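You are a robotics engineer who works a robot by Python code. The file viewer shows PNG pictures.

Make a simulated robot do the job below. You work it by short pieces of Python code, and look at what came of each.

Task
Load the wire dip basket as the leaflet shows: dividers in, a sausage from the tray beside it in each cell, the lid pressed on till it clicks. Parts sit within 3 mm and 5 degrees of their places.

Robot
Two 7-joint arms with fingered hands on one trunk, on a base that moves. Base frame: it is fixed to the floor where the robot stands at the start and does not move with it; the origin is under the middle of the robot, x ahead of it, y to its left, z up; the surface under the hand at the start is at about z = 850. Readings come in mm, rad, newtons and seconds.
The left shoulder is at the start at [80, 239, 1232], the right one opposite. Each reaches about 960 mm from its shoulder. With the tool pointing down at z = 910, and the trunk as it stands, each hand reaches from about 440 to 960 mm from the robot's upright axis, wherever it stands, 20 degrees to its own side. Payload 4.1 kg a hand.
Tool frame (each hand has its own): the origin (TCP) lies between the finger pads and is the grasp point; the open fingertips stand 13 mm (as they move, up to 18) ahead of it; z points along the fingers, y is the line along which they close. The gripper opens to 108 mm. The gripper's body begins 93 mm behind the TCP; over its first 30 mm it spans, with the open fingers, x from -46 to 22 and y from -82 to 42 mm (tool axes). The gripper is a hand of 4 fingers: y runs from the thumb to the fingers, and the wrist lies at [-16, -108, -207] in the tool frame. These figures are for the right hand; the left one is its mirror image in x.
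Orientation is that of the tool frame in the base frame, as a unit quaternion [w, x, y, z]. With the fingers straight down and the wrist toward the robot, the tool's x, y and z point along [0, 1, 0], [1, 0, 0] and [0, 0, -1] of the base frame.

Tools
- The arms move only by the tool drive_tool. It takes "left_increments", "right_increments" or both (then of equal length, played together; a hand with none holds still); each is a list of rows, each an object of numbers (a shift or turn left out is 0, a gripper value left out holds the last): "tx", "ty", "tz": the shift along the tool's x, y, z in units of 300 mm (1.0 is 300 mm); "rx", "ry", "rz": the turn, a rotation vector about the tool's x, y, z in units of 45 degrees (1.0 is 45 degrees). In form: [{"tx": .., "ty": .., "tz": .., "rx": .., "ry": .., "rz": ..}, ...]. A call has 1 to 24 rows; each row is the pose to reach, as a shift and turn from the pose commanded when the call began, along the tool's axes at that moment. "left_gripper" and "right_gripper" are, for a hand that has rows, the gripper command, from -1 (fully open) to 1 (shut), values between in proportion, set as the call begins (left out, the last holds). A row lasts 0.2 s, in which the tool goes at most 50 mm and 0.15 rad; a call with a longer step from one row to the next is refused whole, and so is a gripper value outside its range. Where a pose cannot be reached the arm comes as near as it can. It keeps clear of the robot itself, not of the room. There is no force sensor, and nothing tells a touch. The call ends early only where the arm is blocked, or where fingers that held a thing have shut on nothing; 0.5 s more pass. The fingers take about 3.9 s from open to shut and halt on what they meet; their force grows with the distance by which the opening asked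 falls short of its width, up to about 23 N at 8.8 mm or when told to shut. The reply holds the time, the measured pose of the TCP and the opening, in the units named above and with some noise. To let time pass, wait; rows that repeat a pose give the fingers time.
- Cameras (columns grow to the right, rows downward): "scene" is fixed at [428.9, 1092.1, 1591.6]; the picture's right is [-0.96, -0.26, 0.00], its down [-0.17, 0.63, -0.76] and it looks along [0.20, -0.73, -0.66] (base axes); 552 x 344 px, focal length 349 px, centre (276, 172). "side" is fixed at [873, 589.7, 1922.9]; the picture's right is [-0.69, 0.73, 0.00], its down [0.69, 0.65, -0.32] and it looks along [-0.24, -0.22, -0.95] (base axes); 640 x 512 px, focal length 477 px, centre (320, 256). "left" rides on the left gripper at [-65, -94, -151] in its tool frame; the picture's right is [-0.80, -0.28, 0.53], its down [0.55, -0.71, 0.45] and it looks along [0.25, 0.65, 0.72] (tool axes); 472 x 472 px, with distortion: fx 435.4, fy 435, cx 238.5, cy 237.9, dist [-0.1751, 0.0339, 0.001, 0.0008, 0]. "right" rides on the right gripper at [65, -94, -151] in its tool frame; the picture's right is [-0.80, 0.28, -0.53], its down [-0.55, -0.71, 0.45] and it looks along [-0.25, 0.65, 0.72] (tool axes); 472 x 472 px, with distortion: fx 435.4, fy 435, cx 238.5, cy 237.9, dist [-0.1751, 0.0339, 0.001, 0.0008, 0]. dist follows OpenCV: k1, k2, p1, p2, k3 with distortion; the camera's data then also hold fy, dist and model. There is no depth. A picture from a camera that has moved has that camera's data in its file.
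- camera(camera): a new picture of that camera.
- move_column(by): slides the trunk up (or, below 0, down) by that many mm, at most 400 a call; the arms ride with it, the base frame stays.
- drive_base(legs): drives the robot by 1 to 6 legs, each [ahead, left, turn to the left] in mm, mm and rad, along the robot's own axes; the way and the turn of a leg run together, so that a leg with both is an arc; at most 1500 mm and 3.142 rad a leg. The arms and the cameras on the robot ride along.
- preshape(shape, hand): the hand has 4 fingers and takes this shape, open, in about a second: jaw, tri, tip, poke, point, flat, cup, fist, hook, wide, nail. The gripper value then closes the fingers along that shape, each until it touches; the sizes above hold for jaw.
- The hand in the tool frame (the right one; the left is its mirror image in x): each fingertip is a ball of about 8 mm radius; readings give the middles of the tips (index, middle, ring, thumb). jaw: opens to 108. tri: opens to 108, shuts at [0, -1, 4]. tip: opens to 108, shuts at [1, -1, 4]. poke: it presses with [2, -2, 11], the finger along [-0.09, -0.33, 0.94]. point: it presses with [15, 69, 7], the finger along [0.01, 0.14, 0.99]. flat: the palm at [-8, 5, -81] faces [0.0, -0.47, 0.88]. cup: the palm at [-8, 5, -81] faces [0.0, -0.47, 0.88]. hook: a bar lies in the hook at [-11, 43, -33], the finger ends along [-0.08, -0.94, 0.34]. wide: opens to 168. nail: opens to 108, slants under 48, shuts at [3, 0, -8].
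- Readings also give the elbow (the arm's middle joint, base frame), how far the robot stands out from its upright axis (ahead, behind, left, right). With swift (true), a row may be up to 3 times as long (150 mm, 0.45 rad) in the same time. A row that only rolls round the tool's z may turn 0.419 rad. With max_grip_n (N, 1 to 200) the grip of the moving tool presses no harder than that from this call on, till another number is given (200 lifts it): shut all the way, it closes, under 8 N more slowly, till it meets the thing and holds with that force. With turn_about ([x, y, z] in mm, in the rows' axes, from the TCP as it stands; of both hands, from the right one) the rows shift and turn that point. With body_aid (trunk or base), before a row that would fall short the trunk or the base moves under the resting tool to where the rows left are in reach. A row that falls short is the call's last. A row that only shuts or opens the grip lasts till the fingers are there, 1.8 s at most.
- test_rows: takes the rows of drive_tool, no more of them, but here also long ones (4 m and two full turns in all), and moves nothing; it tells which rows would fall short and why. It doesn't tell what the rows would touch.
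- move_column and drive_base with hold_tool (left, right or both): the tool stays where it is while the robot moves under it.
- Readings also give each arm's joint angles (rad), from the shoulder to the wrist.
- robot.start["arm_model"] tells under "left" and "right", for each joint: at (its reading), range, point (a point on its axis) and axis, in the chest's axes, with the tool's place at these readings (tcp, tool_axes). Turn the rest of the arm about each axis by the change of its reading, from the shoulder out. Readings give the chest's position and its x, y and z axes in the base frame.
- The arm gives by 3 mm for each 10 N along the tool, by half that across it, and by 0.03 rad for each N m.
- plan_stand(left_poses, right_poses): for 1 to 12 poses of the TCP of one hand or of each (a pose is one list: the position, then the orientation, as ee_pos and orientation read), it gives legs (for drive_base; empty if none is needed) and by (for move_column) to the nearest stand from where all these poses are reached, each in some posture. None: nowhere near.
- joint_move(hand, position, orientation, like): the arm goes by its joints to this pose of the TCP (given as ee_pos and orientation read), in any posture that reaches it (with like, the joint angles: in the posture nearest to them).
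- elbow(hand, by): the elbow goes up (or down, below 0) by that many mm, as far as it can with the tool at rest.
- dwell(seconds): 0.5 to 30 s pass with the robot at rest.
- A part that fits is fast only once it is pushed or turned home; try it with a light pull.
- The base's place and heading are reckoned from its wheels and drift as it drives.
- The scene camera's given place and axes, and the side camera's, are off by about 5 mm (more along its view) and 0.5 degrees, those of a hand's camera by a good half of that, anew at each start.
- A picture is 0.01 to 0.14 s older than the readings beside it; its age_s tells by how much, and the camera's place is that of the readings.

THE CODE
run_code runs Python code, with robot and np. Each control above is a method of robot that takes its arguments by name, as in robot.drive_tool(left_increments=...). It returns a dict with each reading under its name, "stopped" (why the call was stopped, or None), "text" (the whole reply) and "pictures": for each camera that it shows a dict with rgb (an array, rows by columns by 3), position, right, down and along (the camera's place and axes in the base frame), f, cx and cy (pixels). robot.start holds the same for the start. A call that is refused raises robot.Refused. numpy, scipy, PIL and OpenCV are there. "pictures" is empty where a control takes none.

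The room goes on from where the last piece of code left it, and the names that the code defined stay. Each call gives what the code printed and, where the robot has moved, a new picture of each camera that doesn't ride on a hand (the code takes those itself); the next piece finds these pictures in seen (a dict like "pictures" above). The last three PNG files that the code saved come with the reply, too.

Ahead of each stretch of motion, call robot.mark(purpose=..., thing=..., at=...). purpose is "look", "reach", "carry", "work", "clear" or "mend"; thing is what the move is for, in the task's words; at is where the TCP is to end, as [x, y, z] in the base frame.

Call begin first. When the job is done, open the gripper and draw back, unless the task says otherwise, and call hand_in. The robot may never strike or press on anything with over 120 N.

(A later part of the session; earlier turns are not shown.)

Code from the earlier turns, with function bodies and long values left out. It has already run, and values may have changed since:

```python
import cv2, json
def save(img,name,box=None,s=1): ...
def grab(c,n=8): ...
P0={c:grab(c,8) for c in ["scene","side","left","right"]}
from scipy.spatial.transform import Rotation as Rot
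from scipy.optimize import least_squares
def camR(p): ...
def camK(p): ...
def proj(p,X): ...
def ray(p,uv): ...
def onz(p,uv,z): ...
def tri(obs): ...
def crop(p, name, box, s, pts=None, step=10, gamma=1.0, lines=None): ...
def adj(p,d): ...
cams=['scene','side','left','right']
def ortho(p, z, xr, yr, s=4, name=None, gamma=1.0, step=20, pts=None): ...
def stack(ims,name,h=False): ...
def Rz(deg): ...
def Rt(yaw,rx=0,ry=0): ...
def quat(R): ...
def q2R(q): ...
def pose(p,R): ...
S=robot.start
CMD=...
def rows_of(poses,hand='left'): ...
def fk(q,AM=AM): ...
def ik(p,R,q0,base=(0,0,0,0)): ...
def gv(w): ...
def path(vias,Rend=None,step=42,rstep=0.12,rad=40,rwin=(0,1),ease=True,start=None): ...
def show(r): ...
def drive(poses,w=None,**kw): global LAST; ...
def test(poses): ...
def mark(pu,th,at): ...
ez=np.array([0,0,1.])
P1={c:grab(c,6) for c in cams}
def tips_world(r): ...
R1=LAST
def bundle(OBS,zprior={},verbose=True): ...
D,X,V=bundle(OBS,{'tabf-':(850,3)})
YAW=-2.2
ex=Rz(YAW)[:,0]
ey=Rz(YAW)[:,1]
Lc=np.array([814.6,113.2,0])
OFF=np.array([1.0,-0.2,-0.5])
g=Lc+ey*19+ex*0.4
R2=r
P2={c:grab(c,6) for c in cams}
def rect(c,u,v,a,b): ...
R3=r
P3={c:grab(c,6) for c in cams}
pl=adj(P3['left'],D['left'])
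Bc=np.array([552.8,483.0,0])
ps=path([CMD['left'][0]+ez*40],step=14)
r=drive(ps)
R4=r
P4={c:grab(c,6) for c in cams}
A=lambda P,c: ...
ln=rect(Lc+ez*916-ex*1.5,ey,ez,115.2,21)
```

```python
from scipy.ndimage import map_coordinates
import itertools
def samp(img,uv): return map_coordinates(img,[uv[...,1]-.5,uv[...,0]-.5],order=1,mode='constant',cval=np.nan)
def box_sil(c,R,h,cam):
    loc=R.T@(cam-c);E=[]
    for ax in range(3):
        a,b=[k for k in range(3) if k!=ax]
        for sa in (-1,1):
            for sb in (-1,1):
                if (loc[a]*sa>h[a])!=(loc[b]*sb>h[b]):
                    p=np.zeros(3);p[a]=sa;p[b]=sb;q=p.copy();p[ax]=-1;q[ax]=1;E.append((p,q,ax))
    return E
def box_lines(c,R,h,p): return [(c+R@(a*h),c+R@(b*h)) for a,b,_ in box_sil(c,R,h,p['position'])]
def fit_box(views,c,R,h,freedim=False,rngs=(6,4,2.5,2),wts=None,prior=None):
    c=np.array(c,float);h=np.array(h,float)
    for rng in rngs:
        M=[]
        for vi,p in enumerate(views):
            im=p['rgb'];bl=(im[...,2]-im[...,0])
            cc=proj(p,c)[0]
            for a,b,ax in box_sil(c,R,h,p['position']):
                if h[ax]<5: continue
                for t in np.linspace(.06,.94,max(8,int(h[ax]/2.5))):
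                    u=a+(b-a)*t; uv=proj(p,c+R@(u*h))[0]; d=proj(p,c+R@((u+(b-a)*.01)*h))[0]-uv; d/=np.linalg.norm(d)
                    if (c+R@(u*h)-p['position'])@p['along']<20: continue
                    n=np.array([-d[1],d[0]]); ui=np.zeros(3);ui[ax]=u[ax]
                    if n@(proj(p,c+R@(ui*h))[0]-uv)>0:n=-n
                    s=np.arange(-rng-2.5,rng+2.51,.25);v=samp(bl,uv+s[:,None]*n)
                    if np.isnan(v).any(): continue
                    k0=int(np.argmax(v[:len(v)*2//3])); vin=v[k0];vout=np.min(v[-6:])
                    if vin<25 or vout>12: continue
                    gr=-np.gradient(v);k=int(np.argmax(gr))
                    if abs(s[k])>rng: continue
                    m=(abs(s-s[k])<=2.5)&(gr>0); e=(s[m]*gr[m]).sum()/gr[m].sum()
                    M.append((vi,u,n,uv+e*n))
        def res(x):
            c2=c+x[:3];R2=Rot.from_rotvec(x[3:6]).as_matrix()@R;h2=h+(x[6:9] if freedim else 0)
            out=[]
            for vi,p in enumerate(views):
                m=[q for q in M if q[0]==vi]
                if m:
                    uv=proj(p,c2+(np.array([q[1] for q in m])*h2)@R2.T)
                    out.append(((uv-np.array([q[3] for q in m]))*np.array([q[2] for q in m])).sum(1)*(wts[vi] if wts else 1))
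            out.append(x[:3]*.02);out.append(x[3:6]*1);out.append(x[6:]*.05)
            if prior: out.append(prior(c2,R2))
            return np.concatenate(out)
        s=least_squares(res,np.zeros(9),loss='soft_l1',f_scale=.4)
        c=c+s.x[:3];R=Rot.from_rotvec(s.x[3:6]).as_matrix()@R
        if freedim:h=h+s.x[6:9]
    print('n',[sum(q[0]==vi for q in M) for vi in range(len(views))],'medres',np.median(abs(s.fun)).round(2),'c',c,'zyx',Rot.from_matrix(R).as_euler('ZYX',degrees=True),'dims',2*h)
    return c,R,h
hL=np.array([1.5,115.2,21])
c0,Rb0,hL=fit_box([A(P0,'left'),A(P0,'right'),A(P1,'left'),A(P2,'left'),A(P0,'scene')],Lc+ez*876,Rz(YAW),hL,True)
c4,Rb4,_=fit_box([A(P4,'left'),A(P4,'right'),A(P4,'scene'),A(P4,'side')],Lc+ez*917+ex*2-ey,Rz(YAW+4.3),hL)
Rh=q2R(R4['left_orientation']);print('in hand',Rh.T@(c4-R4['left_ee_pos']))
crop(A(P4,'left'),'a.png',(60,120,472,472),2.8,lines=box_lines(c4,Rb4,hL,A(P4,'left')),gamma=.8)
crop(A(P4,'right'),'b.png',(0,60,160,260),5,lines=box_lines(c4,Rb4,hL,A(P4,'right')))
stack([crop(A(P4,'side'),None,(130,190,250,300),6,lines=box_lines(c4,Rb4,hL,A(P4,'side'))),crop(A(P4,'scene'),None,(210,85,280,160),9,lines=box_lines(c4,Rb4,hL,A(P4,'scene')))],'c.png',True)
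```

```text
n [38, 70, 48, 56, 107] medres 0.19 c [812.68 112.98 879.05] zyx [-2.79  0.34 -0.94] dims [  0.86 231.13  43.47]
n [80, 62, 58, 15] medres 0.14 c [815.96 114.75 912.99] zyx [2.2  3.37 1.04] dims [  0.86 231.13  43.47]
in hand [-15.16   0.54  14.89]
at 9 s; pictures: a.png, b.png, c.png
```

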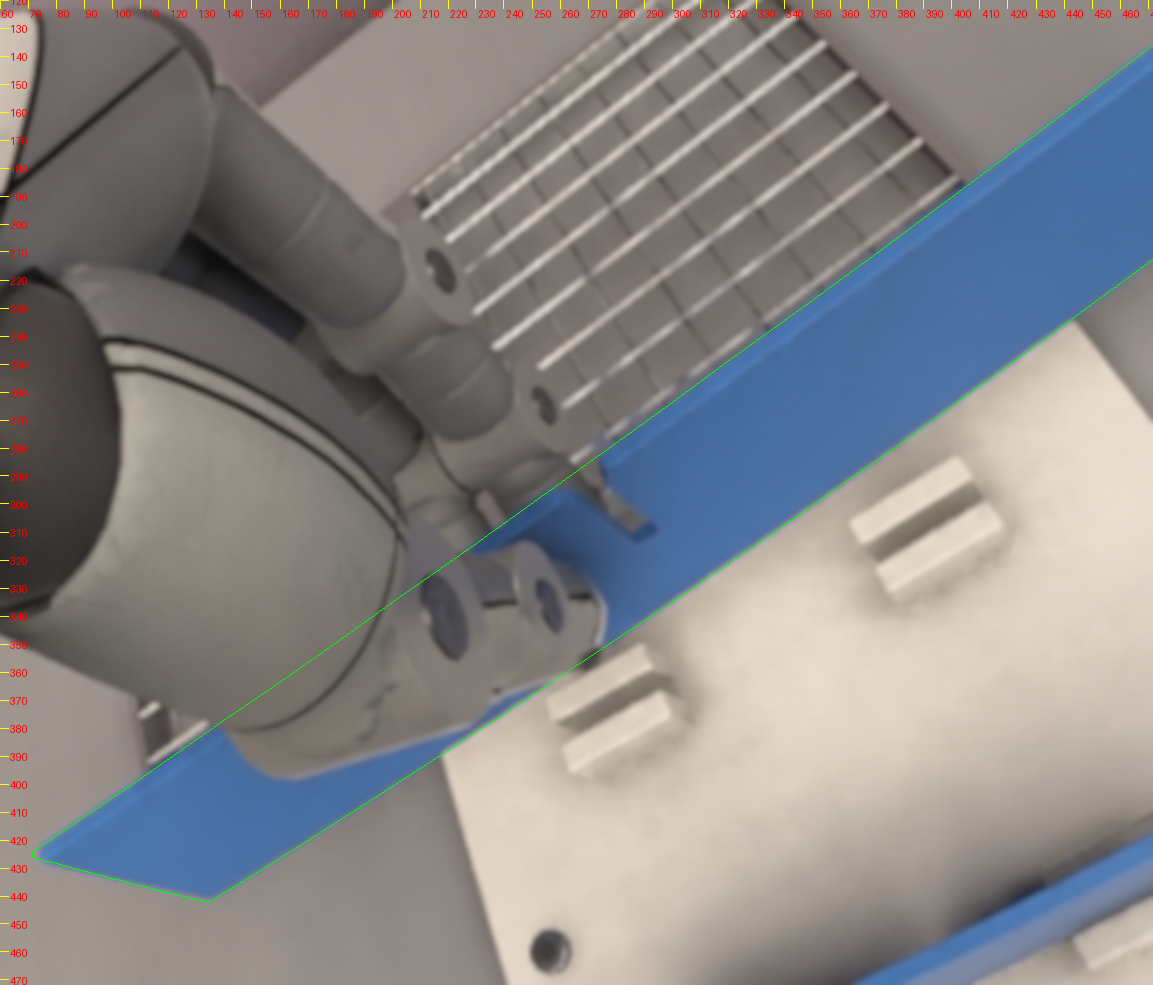

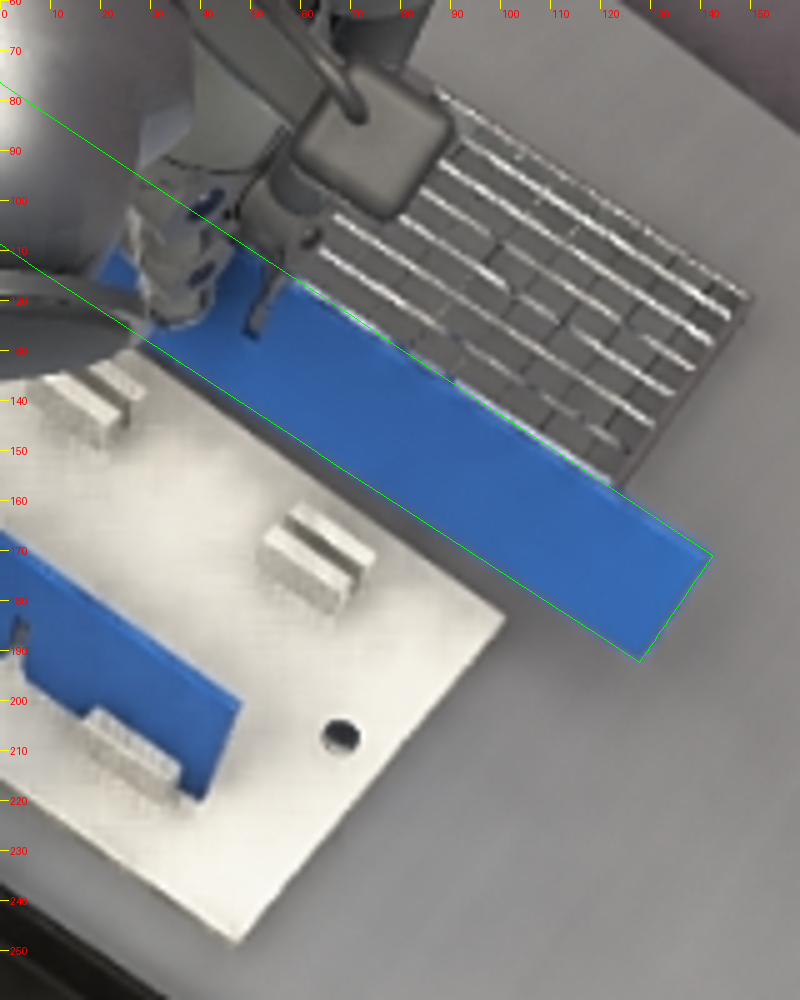

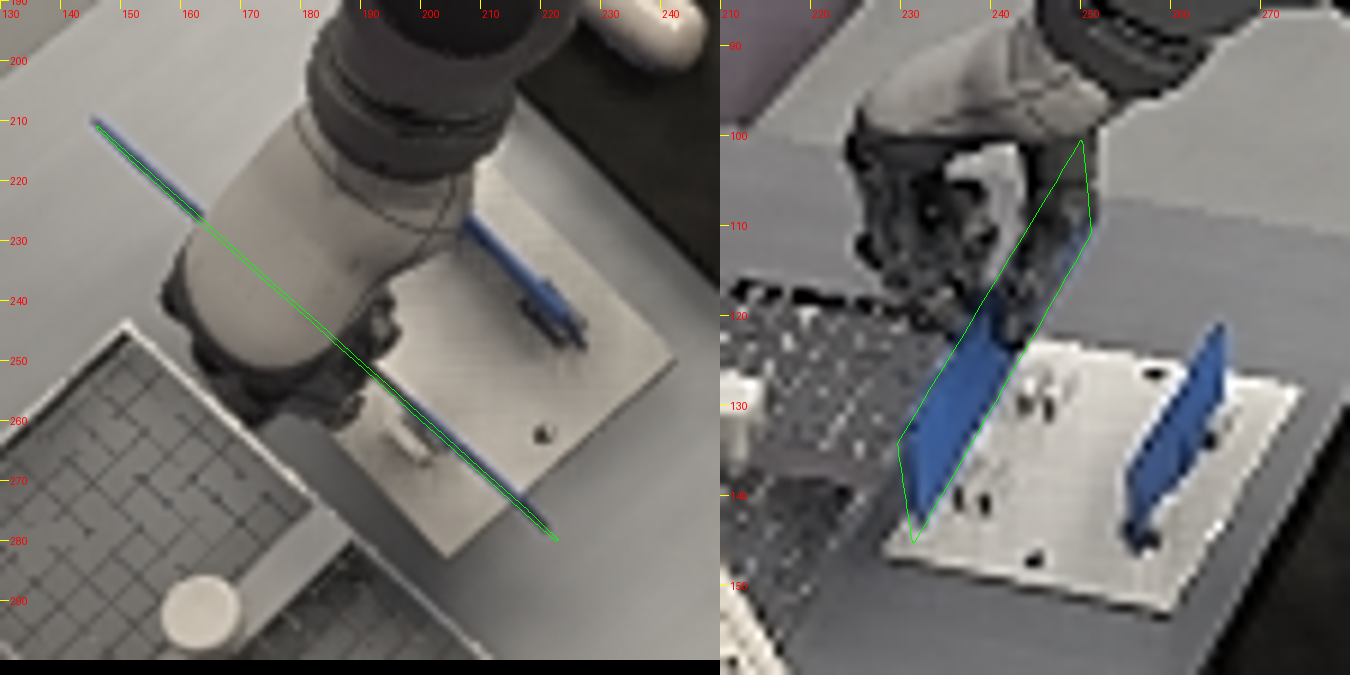

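```python
hL=np.array([1.5,115.2,21.0])
def ptprior(pts,h,w=2.0):
    return lambda c,R: np.concatenate([(proj(p,c+R@(np.array(u)*h))[0]-uv)*w for p,u,uv in pts for _ in range(3)])
def fit_pts(pts,c,R,h,extra=None):
    def res(x):
        c2=c+x[:3];R2=Rot.from_rotvec(x[3:]).as_matrix()@R
        o=[proj(p,c2+R2@(np.array(u)*h))[0]-uv for p,u,uv in pts]
        if extra:o.append(extra(c2,R2))
        return np.concatenate(o)
    s=least_squares(res,np.zeros(6));c2=c+s.x[:3];R2=Rot.from_rotvec(s.x[3:]).as_matrix()@R
    print('c',c2,'zyx',Rot.from_matrix(R2).as_euler('ZYX',degrees=True),'res',s.fun.round(1));return c2,R2
pts0=[(A(P0,'side'),(0,-1,1),(155,214.2)),(A(P0,'side'),(0,1,-1),(222.4,285.9)),(A(P0,'right'),(0,-1,1),(126,195.4)),(A(P0,'right'),(-1,-1,-1),(115,213)),(A(P0,'left'),(0,1,1),(405.4,109.8)),(A(P0,'left'),(-1,1,-1),(414.6,133.2)),(A(P0,'scene'),(0,1,1),(229.2,143.6)),(A(P0,'scene'),(0,1,-1),(230.4,153.4)),(A(P1,'left'),(0,1,1),(127,431.5)),(A(P1,'left'),(-1,1,-1),(176,442.8)),(A(P2,'left'),(-1,0,0),(120+551/3.2,120+614/3.2))]
c0,Rb0=fit_pts(pts0,Lc+ez*876,Rz(YAW),hL)
pts4=[(A(P4,'side'),(0,-1,1),(145.3,209.7)),(A(P4,'side'),(0,1,-1),(221.4,278.2)),(A(P4,'right'),(0,-1,1),(141.6,171.5)),(A(P4,'right'),(-1,-1,-1),(128.4,191.6)),(A(P4,'left'),(-1,1,1),(75,427.5)),(A(P4,'left'),(-1,1,-1),(135.7,440.7)),(A(P4,'left'),(-1,0,0),(291.4,312.1)),(A(P4,'scene'),(0,1,1),(230.3,133.9)),(A(P4,'scene'),(0,1,-1),(232.2,143))]
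c4,Rb4=fit_pts(pts4,Lc+ez*917,Rz(2.2),hL)
print('in hand',Rh.T@(c4-R4['left_ee_pos']))
for P_,R_ in [(P0,S),(P1,R1),(P2,R2),(P3,R3),(P4,R4)]:
    Rr=q2R(R_['left_orientation']); print(Rr.T@(P_['left']['position']-R_['left_ee_pos']), Rot.from_matrix(camR(P_['left'])@Rr).as_euler('ZYX',degrees=True),P_['left']['position'])
stack([ortho(A(P1,'side'),907,(490,625),(350,620),4),ortho(A(P0,'left'),907,(490,625),(350,620),4)],'a.png')
```

```text
c [814.46 113.55 876.72] zyx [-2.25  0.29 -0.35] res [-0.  -0.4  0.4  0.7  0.1 -1.  -0.6 -0.3 -0.5  0.3  0.   0.  -0.1  0.1 -0.2  0.2 -0.7  0.2 -0.1 -0.2  1.3 -0.1]
c [815.62 112.74 914.19] zyx [2.01 1.55 0.84] res [ 0.8  0.4  0.4  1.2  1.8  1.   1.1  1.2 -0.2  0.2  0.   0.2 -0.7  0.   0.  -0.  -0.7  1.5]
in hand [-17.18   0.27  13.68]
[ -65.78  -92.81 -151.48] [145.39 -14.51  42.17] [ 455.8  339.6 1283.5]
[ -66.57  -92.6  -151.84] [145.38 -14.4   41.97] [ 723.6   65.9 1077.5]
[ -64.46  -93.5  -151.46] [145.44 -14.4   42.1 ] [ 721.1   70.2 1038.3]
[ -64.58  -93.59 -151.4 ] [145.33 -14.42  42.09] [ 721.1   70.1 1038.2]
[ -65.77  -93.55 -150.16] [145.36 -14.4   42.1 ] [ 720.3   67.4 1078.1]
at 9 s; pictures: a.png
```

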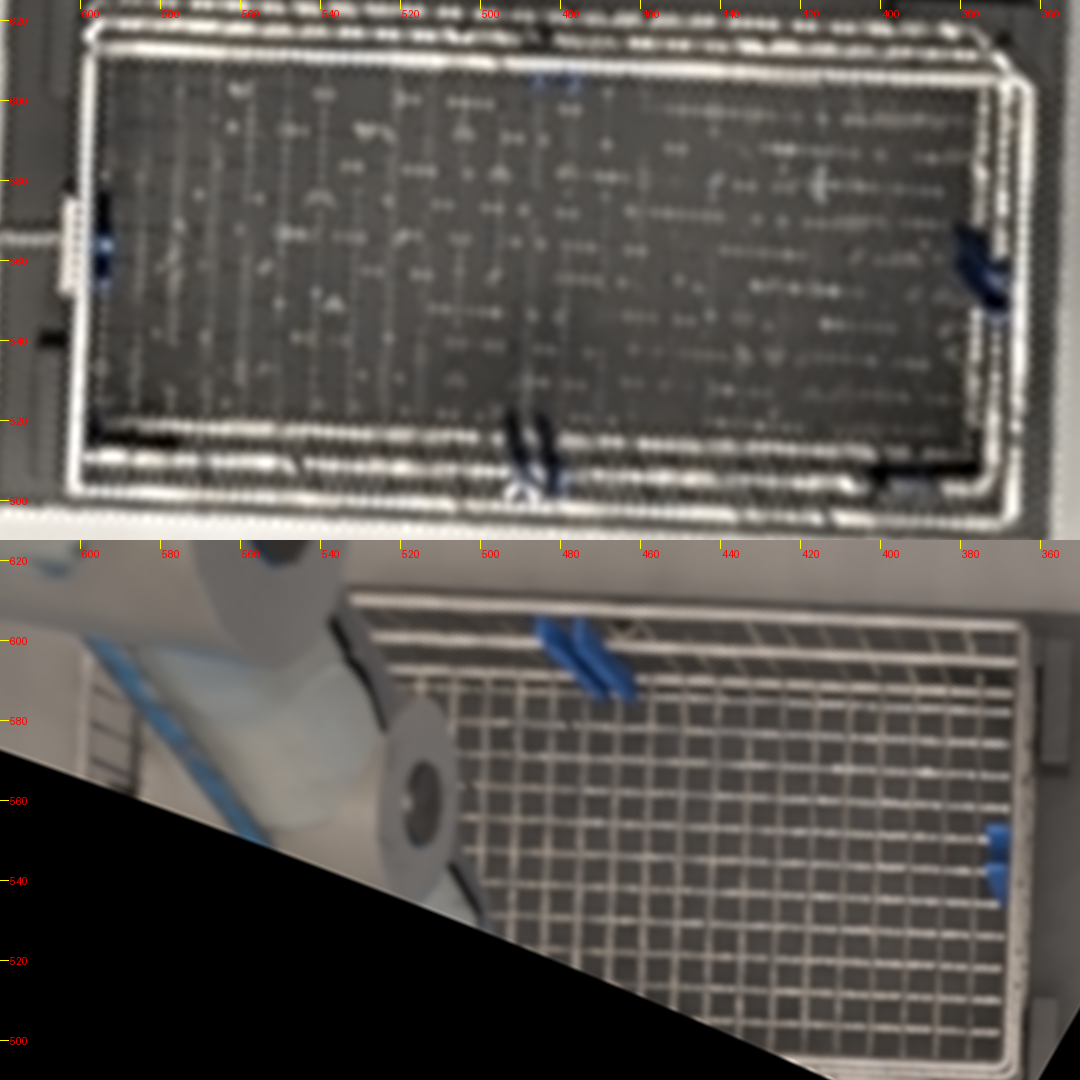

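```python
Bc=np.array([553.0,482.8,0])
Rho=CMD['left'][1].T@Rot.from_euler('ZYX',[2.0,0.8,0.6],degrees=True).as_matrix()
tho=np.array([-17.8,0.0,12.5])
def tool_for(c,R,Rho,tho):
    Rt_=R@Rho.T; return c-Rt_@tho,Rt_
pT,RT=tool_for(Bc+ez*(918+21),Rz(YAW),Rho,tho)
p0=CMD['left'][0]
ps=path([p0+[-25,10,50],[570,300,990],pT+[0,-10,35],pT+OFF],RT,rad=[40,110,(50,25)],step=40)
if test(ps): r=drive(ps); R5=r
P5={c:grab(c,6) for c in ['left','side','scene']}
c5=Bc+ez*939
rim=rect(Bc+ez*907,ex,ey,55.3,116.8)
crop(A(P5,'left'),'a.png',(60,120,472,472),2.8,lines=rim,gamma=.8)
crop(A(P5,'side'),'b.png',(310,210,460,350),8)
crop(A(P5,'scene'),'c.png',(235,140,345,285),8)
```

```text
17 every row is in reach
t 14.2 stopped None pos [554.1 503.3 952.6] err [-1.71  2.87  1.77] rot err deg(base) [ 0.09 -0.17 -0.25] w 0.0
 tips [[-9.1, 8.0, 3.8], [8.7, 6.1, 3.8], [26.9, -4.9, -71.1], [-0.6, -7.5, 3.1]] q [0.045, 1.415, -0.192, 2.056, 1.054, -0.911, 0.524] elbow [108.7, 616.5, 1163.3] chest [4.7, 1.5, 1229.9] [-0.9, -2.3, 0.003]
at 14 s; pictures: scene, side, a.png, b.png, c.png
```

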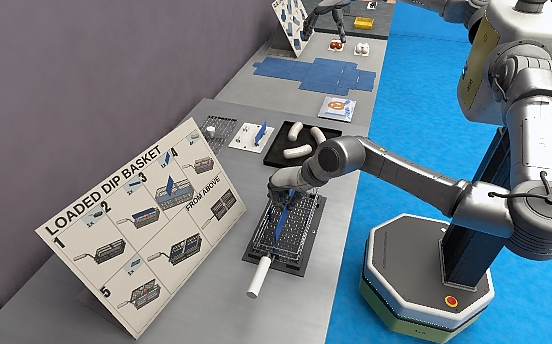

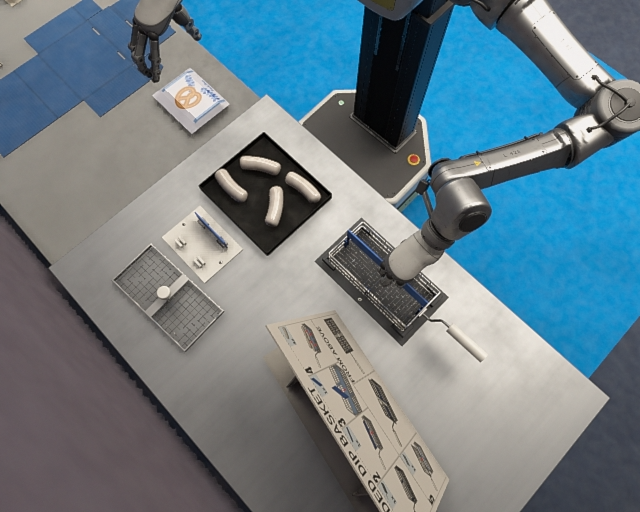

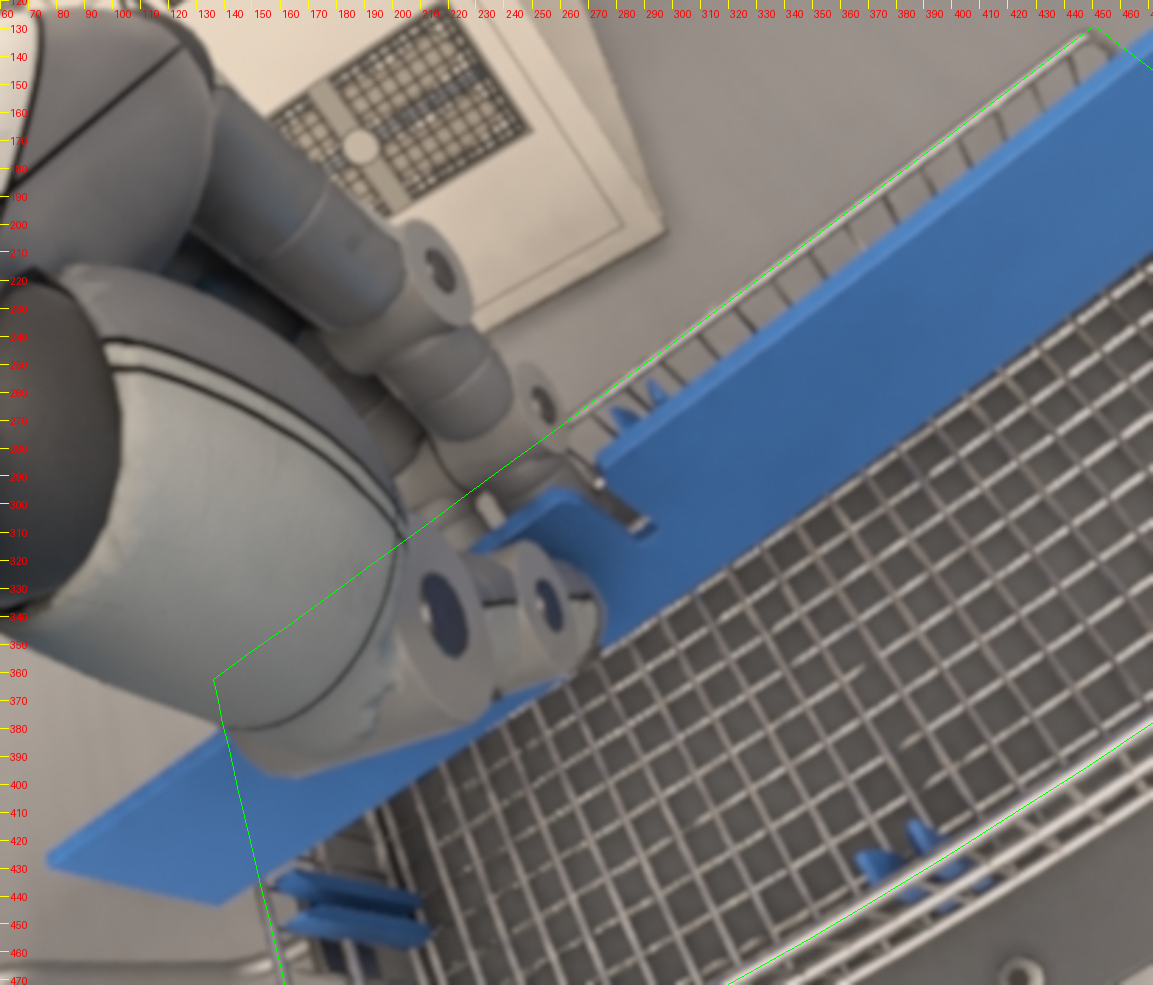

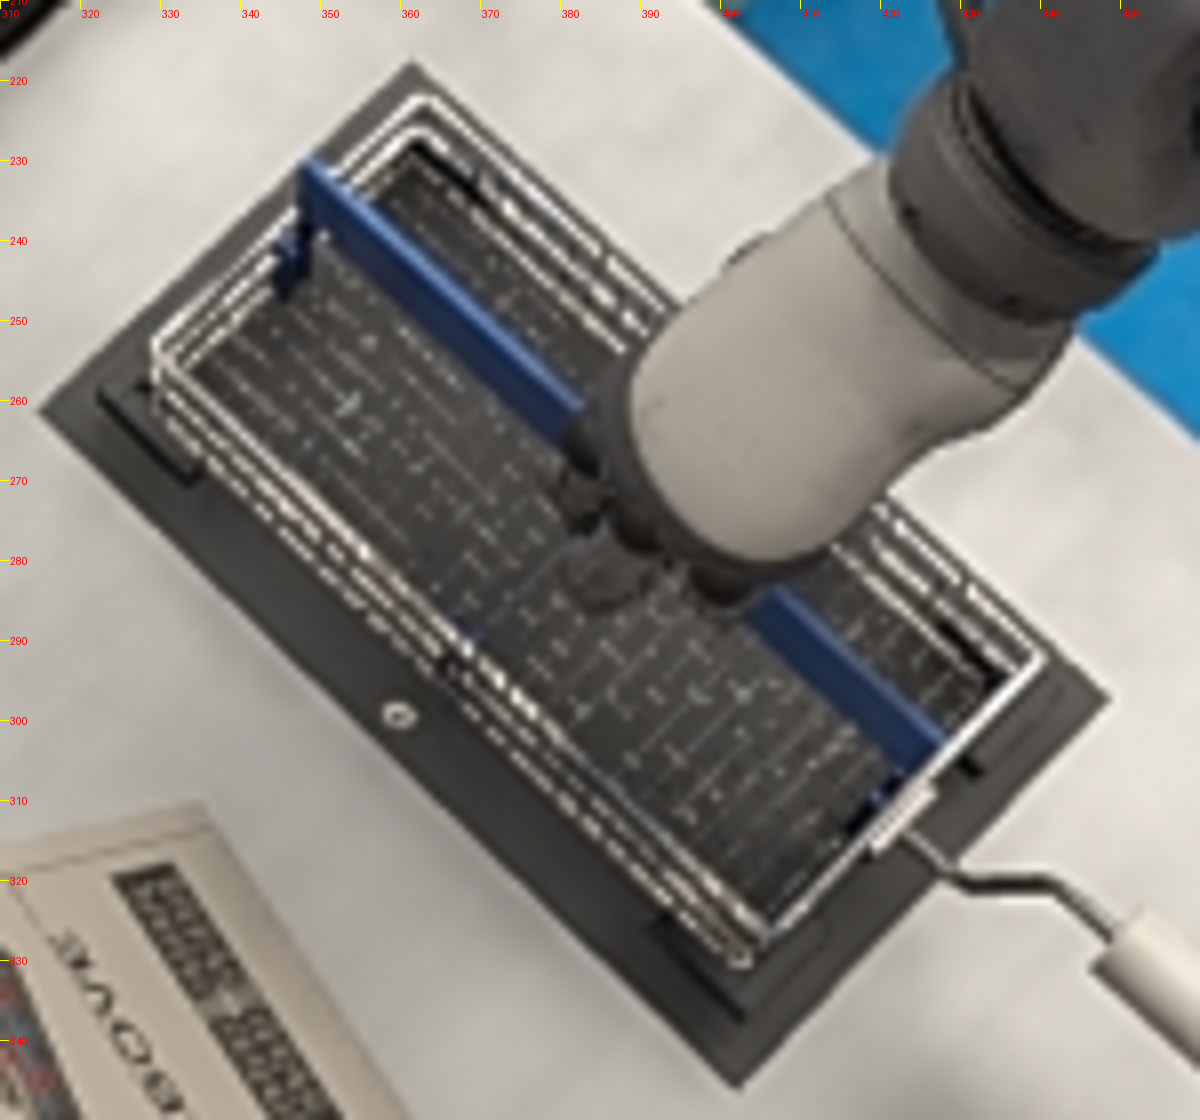

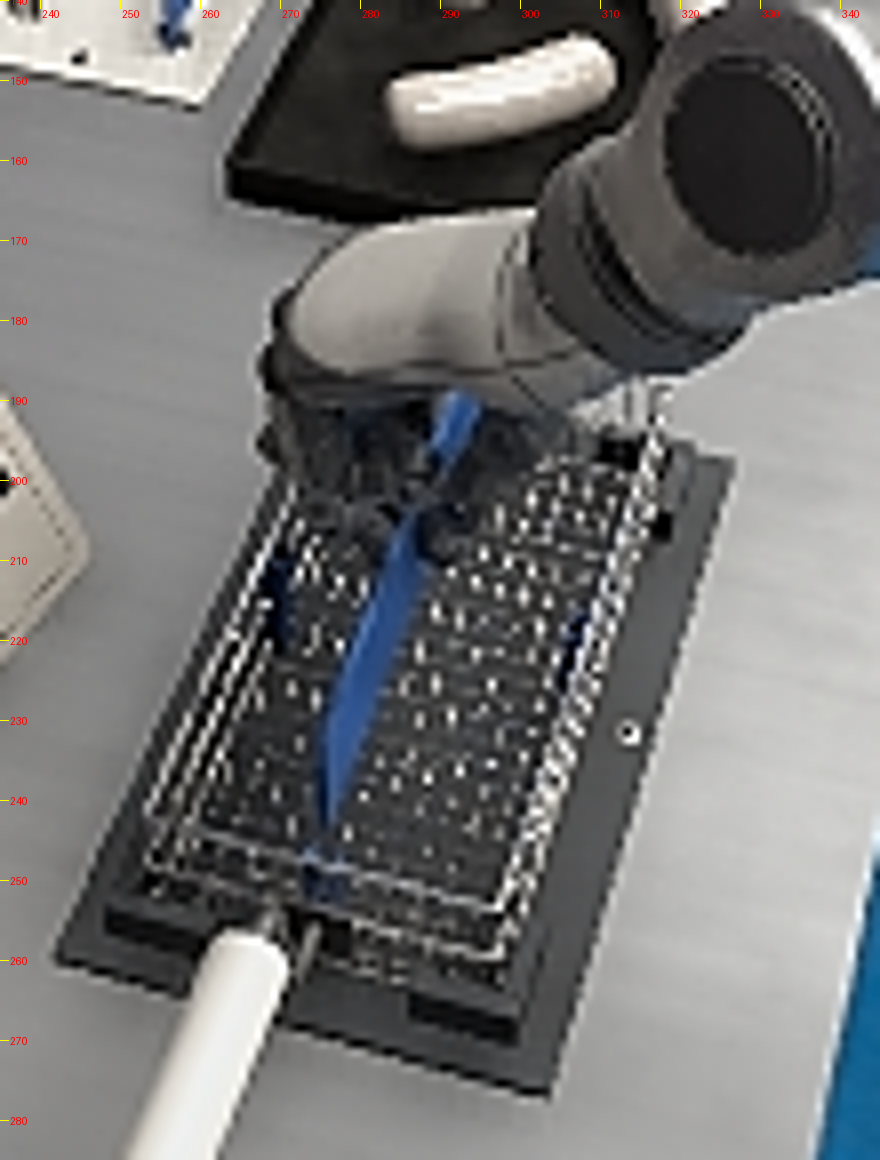

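```python
crop(A(P5,'left'),'a.png',(65,390,225,472),8,gamma=.8)
stack([crop(A(P5,'left'),None,(420,115,472,165),8,gamma=.8),crop(A(P5,'left'),None,(255,245,310,325),8,gamma=.8),crop(A(P5,'left'),None,(355,400,425,472),8,gamma=.8)],'b.png',True)
stack([ortho(A(P1,'side'),907,(525,590),(340,620),5,gamma=.7),ortho(A(P5,'side'),961,(525,590),(340,620),5,gamma=.7),ortho(A(P5,'side'),919,(525,590),(340,620),5,gamma=.7)],'c.png')
```

```text
at 14 s; pictures: a.png, b.png, c.png
```

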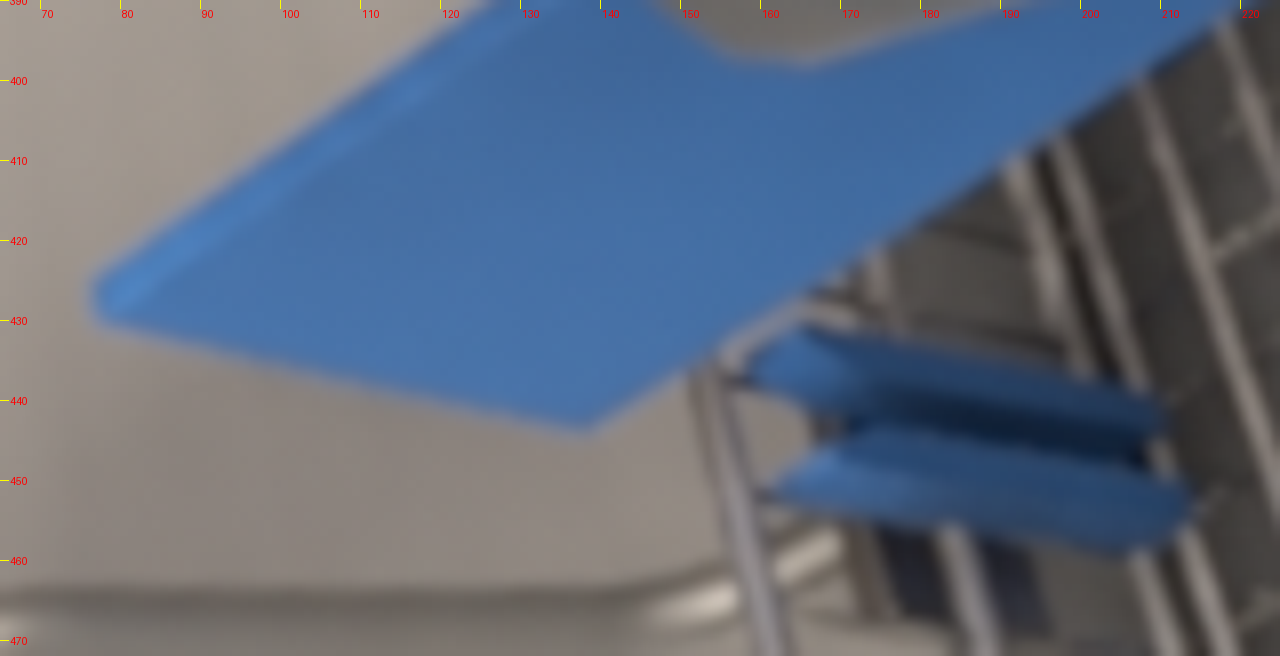

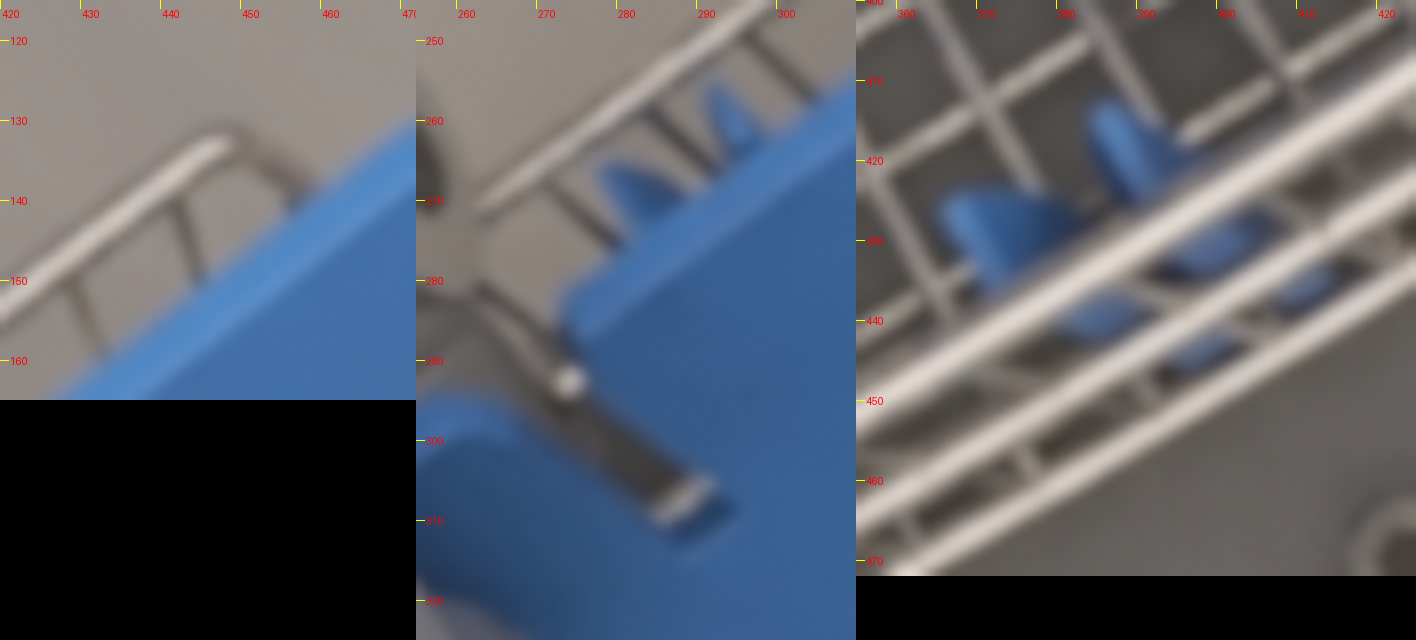

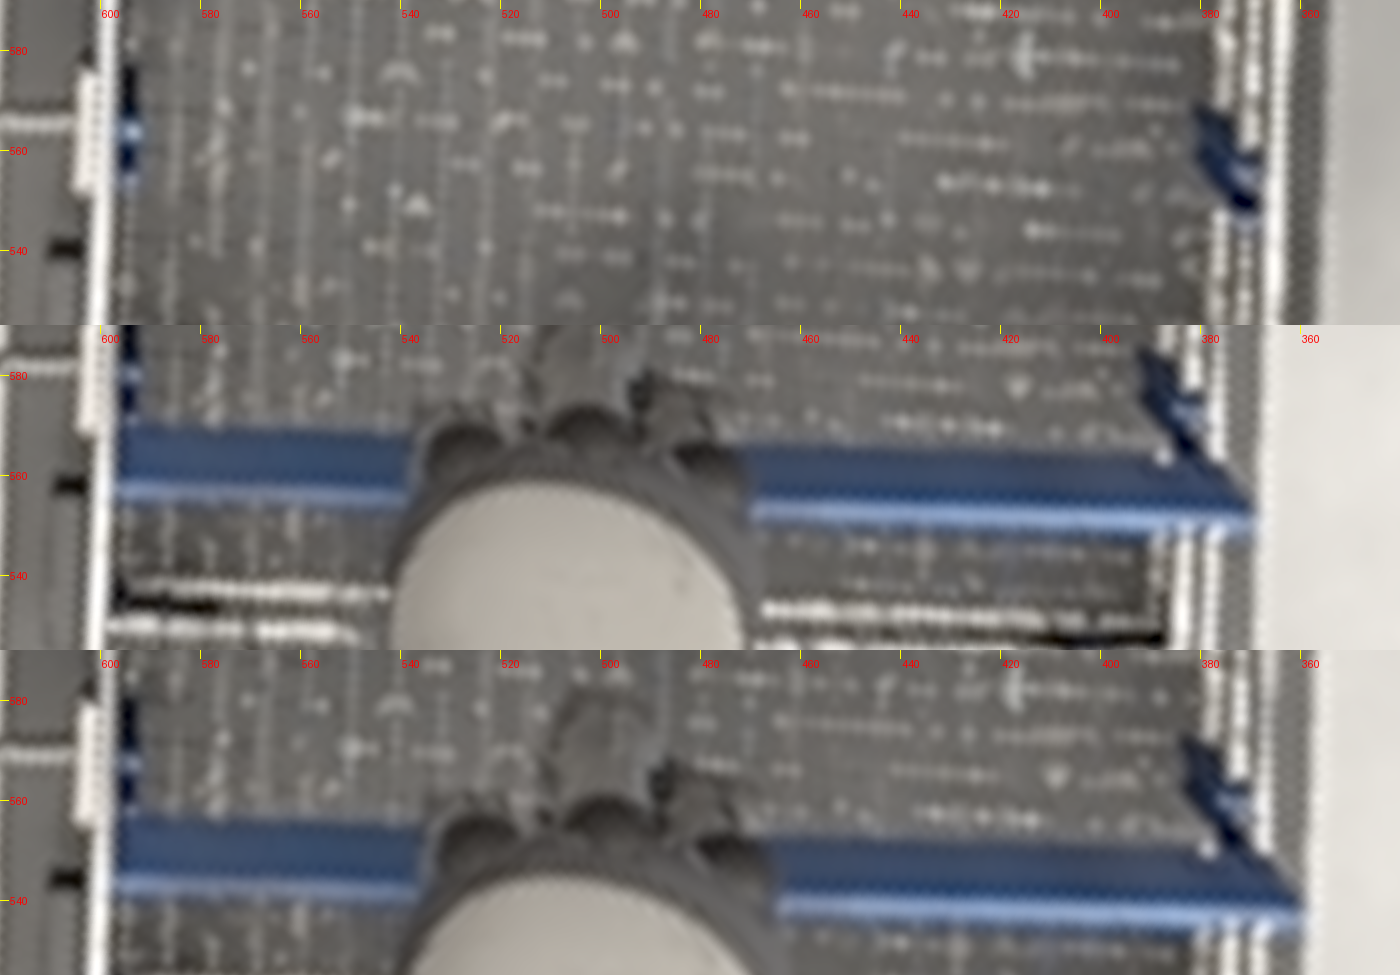

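```python
def ridge_pts(p,a,b,rng,n=30,t0=.05,t1=.95,sg=0.0):
    g=p['rgb'].mean(2)
    if sg: g=cv2.GaussianBlur(g,(0,0),sg)
    out=[]
    for t in np.linspace(t0,t1,n):
        Xp=a+(b-a)*t;uv=proj(p,Xp)[0];d=proj(p,Xp+(b-a)*.01)[0]-uv;d/=np.linalg.norm(d);nn=np.array([-d[1],d[0]])
        s=np.arange(-rng,rng+.01,.1)
        v=np.mean([samp(g,uv+k*d+s[:,None]*nn) for k in np.arange(-2,2.1,.5)],0)
        if np.isnan(v).any():continue
        k=np.argmax(v)
        if k<3 or k>len(s)-4 or v[k]-max(v[0],v[-1])<8: continue
        th=(v[k]+max(v[0],v[-1]))/2;m=v>th;e=(s[m]*(v[m]-th)).sum()/(v[m]-th).sum()
        out.append(uv+e*nn)
    return np.array(out)
def rim_report(p,z=907,rng=2.0):
    for nm,(a,b),ax in zip(['-y','far','+y','near'],rect(Bc+ez*z,ex,ey,55.3,116.8),[1,0,1,0]):
        uv=ridge_pts(p,a,b,rng)
        if len(uv)<3: continue
        W=(np.array([onz(p,q,z) for q in uv])-Bc)@Rz(YAW)
        s=least_squares(lambda x:x[0]+x[1]*W[:,1-ax]-W[:,ax],[np.median(W[:,ax]),0],loss='cauchy',f_scale=.3)
        print('  ',nm,len(uv),'median',np.median(W[:,ax]).round(2),'at0',s.x[0].round(2),'slope deg',np.degrees(s.x[1]).round(2),'span',W[:,1-ax].min().round(),W[:,1-ax].max().round())
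for nm,p,rg in [('side',A(P4,'side'),1.6),('scene',A(P4,'scene'),1.3),('L0',A(P0,'left'),3),('L5',A(P5,'left'),6)]:
    print(nm);rim_report(p,907,rg)
pl=A(P5,'left')
B=lambda W:(np.asarray(W)-Bc)@Rz(YAW)
for uv in [(158,436.5),(165.5,430.7),(161.3,451.5),(169,446),(278.5,265.5),(292,255.7),(366.5,425.5),(385.5,413.5)]: print(uv,B(onz(pl,uv,904)))
print(B(onz(pl,(157,452),907)),B(onz(pl,(455,137),907)))
ps_=A(P5,'side');pc=A(P5,'scene')
pts5=[(ps_,(0,-1,1),proj(ps_,[551.6,369.3,961])[0]),(ps_,(0,1,1),proj(ps_,[556.9,597.5,961])[0]),(ps_,(1,1,-1),proj(ps_,[557.3,597.5,919])[0]),(pl,(-1,1,1),(77.5,430.3)),(pl,(1,1,1),(75.5,425)),(pl,(-1,1,-1),(138.6,444.3)),(pl,(-1,0,0),(291.7,311.3)),(pc,(0,1,-1),(276,243.8)),(pc,(0,1,1),(275.3,230.3))]
c5,Rb5=fit_pts(pts5,Bc+ez*940,Rz(YAW),hL)
c5,Rb5,_=fit_box([pl,ps_,pc],c5,Rb5,hL,rngs=(3,2,2),prior=ptprior(pts5,hL))
print('bottom ends',B(c5+Rb5@(hL*[0,1,-1])),B(c5+Rb5@(hL*[0,-1,-1])))
crop(pl,'a.png',(60,120,472,472),2.8,lines=box_lines(c5,Rb5,hL,pl),gamma=.8)
stack([crop(ps_,None,(335,220,440,320),7,lines=box_lines(c5,Rb5,hL,ps_)),crop(pc,None,(260,180,310,260),9,lines=box_lines(c5,Rb5,hL,pc))],'c.png',True)
```

```text
side
   -y 26 median -117.96 at0 -117.99 slope deg 0.1 span -50.0 50.0
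   far 30 median 55.8 at0 55.79 slope deg -0.05 span -105.0 105.0
   +y 26 median 116.79 at0 116.78 slope deg 0.06 span -50.0 50.0
   near 30 median -54.99 at0 -55.0 slope deg -0.09 span -105.0 105.0
scene
   far 30 median 55.24 at0 55.23 slope deg -0.04 span -105.0 105.0
   +y 29 median 117.8 at0 117.81 slope deg 0.13 span -50.0 46.0
   near 28 median -55.7 at0 -55.7 slope deg 0.01 span -105.0 105.0
L0
   -y 29 median -117.34 at0 -117.33 slope deg 0.27 span -50.0 50.0
   far 22 median 54.98 at0 55.05 slope deg 0.13 span -105.0 47.0
   +y 8 median 117.53 at0 117.95 slope deg -1.31 span 12.0 36.0
   near 5 median -55.81 at0 -55.78 slope deg 0.03 span -105.0 -69.0
L5
   far 18 median 54.84 at0 54.85 slope deg 0.02 span -105.0 47.0
   near 9 median -55.32 at0 -55.32 slope deg 0.0 span -33.0 25.0
(158, 436.5) [  4.42 115.79 904.  ]
(165.5, 430.7) [  5.03 109.63 904.  ]
(161.3, 451.5) [ -4.68 116.1  904.  ]
(169, 446) [ -4.23 109.97 904.  ]
(278.5, 265.5) [ 53.65   5.78 904.  ]
(292, 255.7) [ 53.56  -3.91 904.  ]
(366.5, 425.5) [-47.42   6.24 904.  ]
(385.5, 413.5) [-47.33  -3.73 904.  ]
[ -5.03 116.79 907.  ] [  49.19 -114.63  907.  ]
c [554.08 484.68 942.58] zyx [-1.56  1.48 -0.45] res [ 0.2 -0.5  0.9  0.9  0.7  0.8 -1.1  0.2  0.3 -0.1  0.1  0.3  1.1 -0.9 -0.6  0.3 -0.3  2.4]
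n [78, 64, 65] medres 0.25 c [553.48 484.08 943.  ] zyx [-1.68  0.91 -0.35] dims [  3.  230.4  42. ]
bottom ends [ -0.96 116.36 921.31] [   1.16 -114.03  922.7 ]
at 14 s; pictures: a.png, c.png
```

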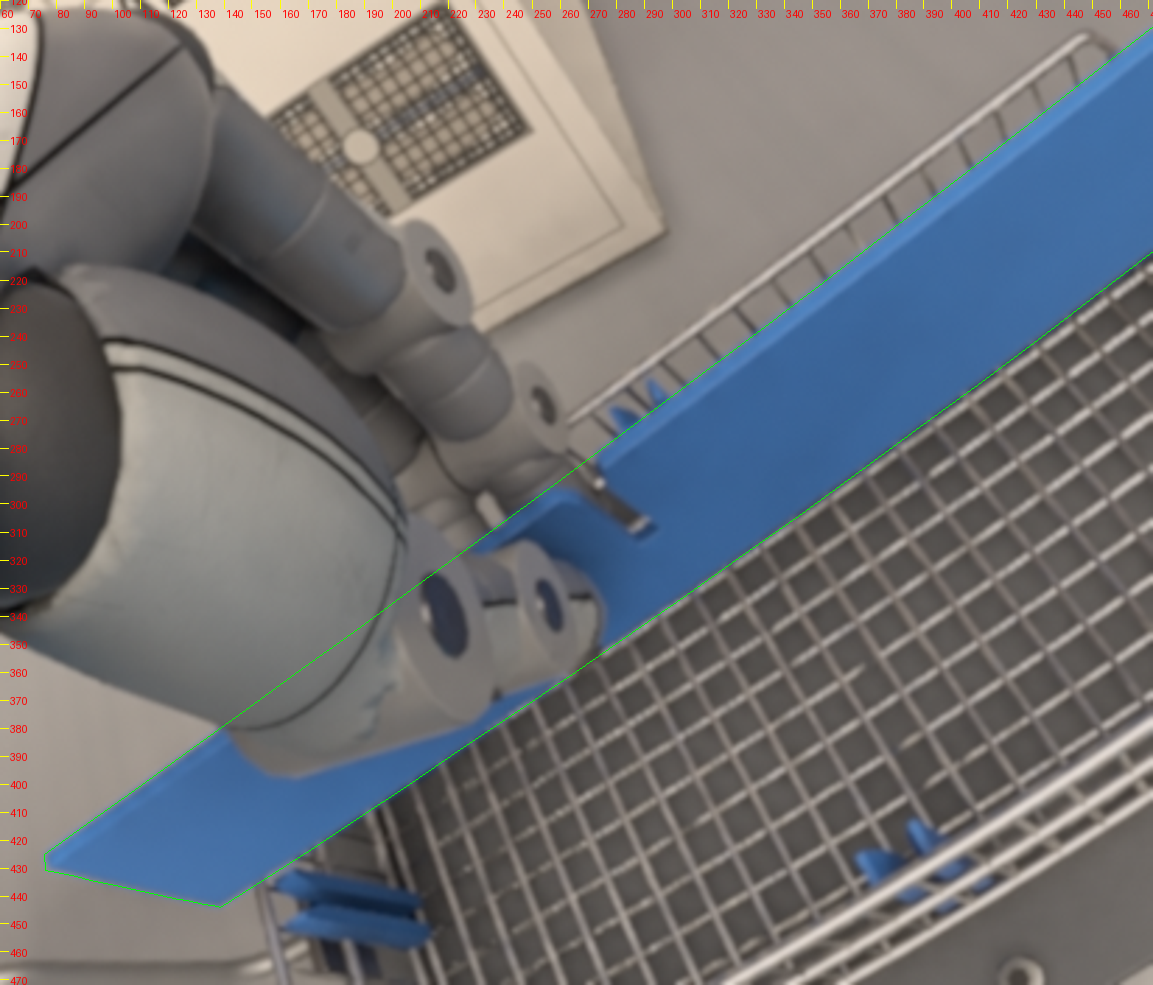

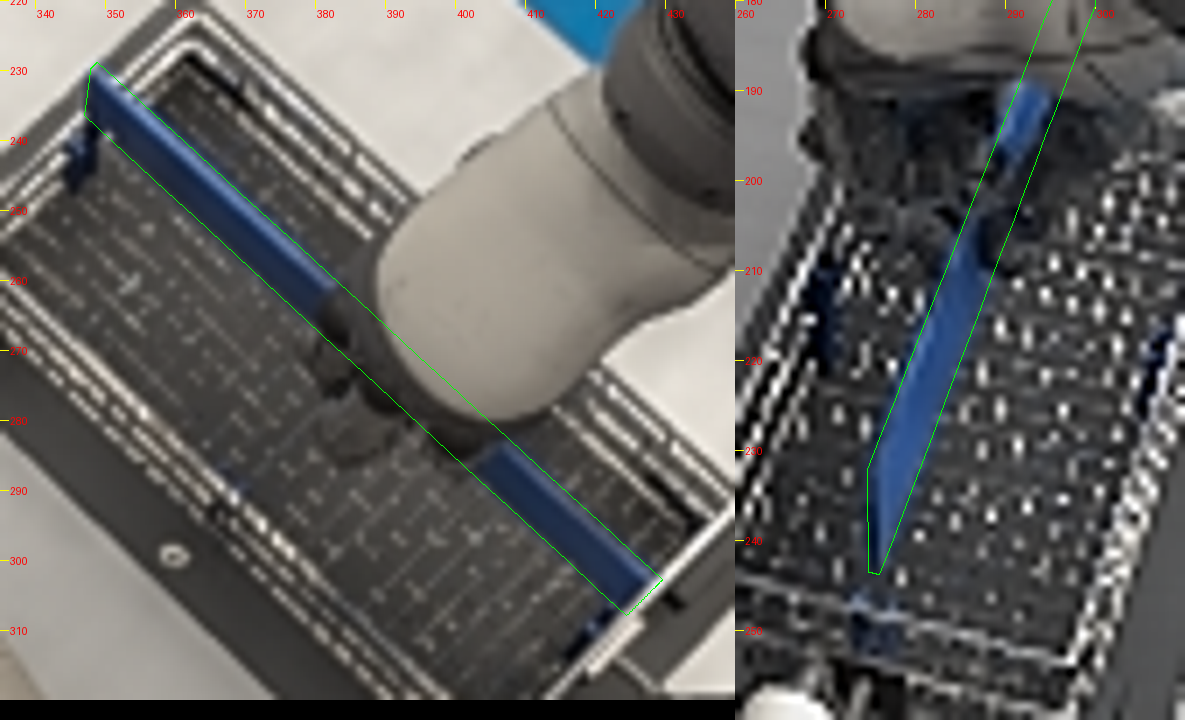

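```python
def nudge(dp=(0,0,0),drot=(0,0,0),about=None):
    p,R=CMD['left']; dR=Rot.from_rotvec(np.radians(drot)).as_matrix()
    a=p if about is None else np.array(about)
    return a+dR@(p-a)+np.array(dp,float),dR@R
p,R=nudge(-0.7*ey-12*ez,(0.25,0,-0.6),c5)
r=drive(path([p],R,step=7)); R6=r
P6={c:grab(c,6) for c in ['left','side','scene']}
pl=A(P6,'left')
rim=rect(Bc+ez*907,ex,ey,55.3,117.4)
mid=[(Bc+ey*115+ez*910,Bc+ey*115+ez*860),(Bc+ey*115+ez*910-ex*1.5,Bc+ey*115+ez*860-ex*1.5)]
stack([crop(pl,None,(65,380,225,472),8,gamma=.8),crop(pl,None,(65,380,225,472),8,gamma=.8,lines=rim+mid)],'a.png')
crop(pl,'b.png',(60,100,472,472),2.8,lines=rim,gamma=.8)
stack([ortho(A(P6,'side'),952,(525,590),(340,620),5,gamma=.7),ortho(A(P6,'side'),910,(525,590),(340,620),5,gamma=.7),ortho(A(P6,'scene'),908,(525,590),(340,620),5,gamma=.7)],'c.png')
```

```text
t 15.1 stopped None pos [557.1 500.6 939.7] err [1.14 0.93 0.8 ] rot err deg(base) [-0.15 -0.01 -0.06] w 0.0
 tips [[-9.1, 8.0, 3.8], [8.7, 6.1, 3.8], [26.9, -4.9, -71.1], [-0.6, -7.5, 3.1]] q [0.052, 1.391, -0.215, 2.044, 1.035, -0.902, 0.511] elbow [110.8, 615.5, 1156.0] chest [4.9, 1.5, 1229.9] [-0.9, -2.3, 0.003]
at 15 s; pictures: scene, side, a.png, b.png, c.png
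```

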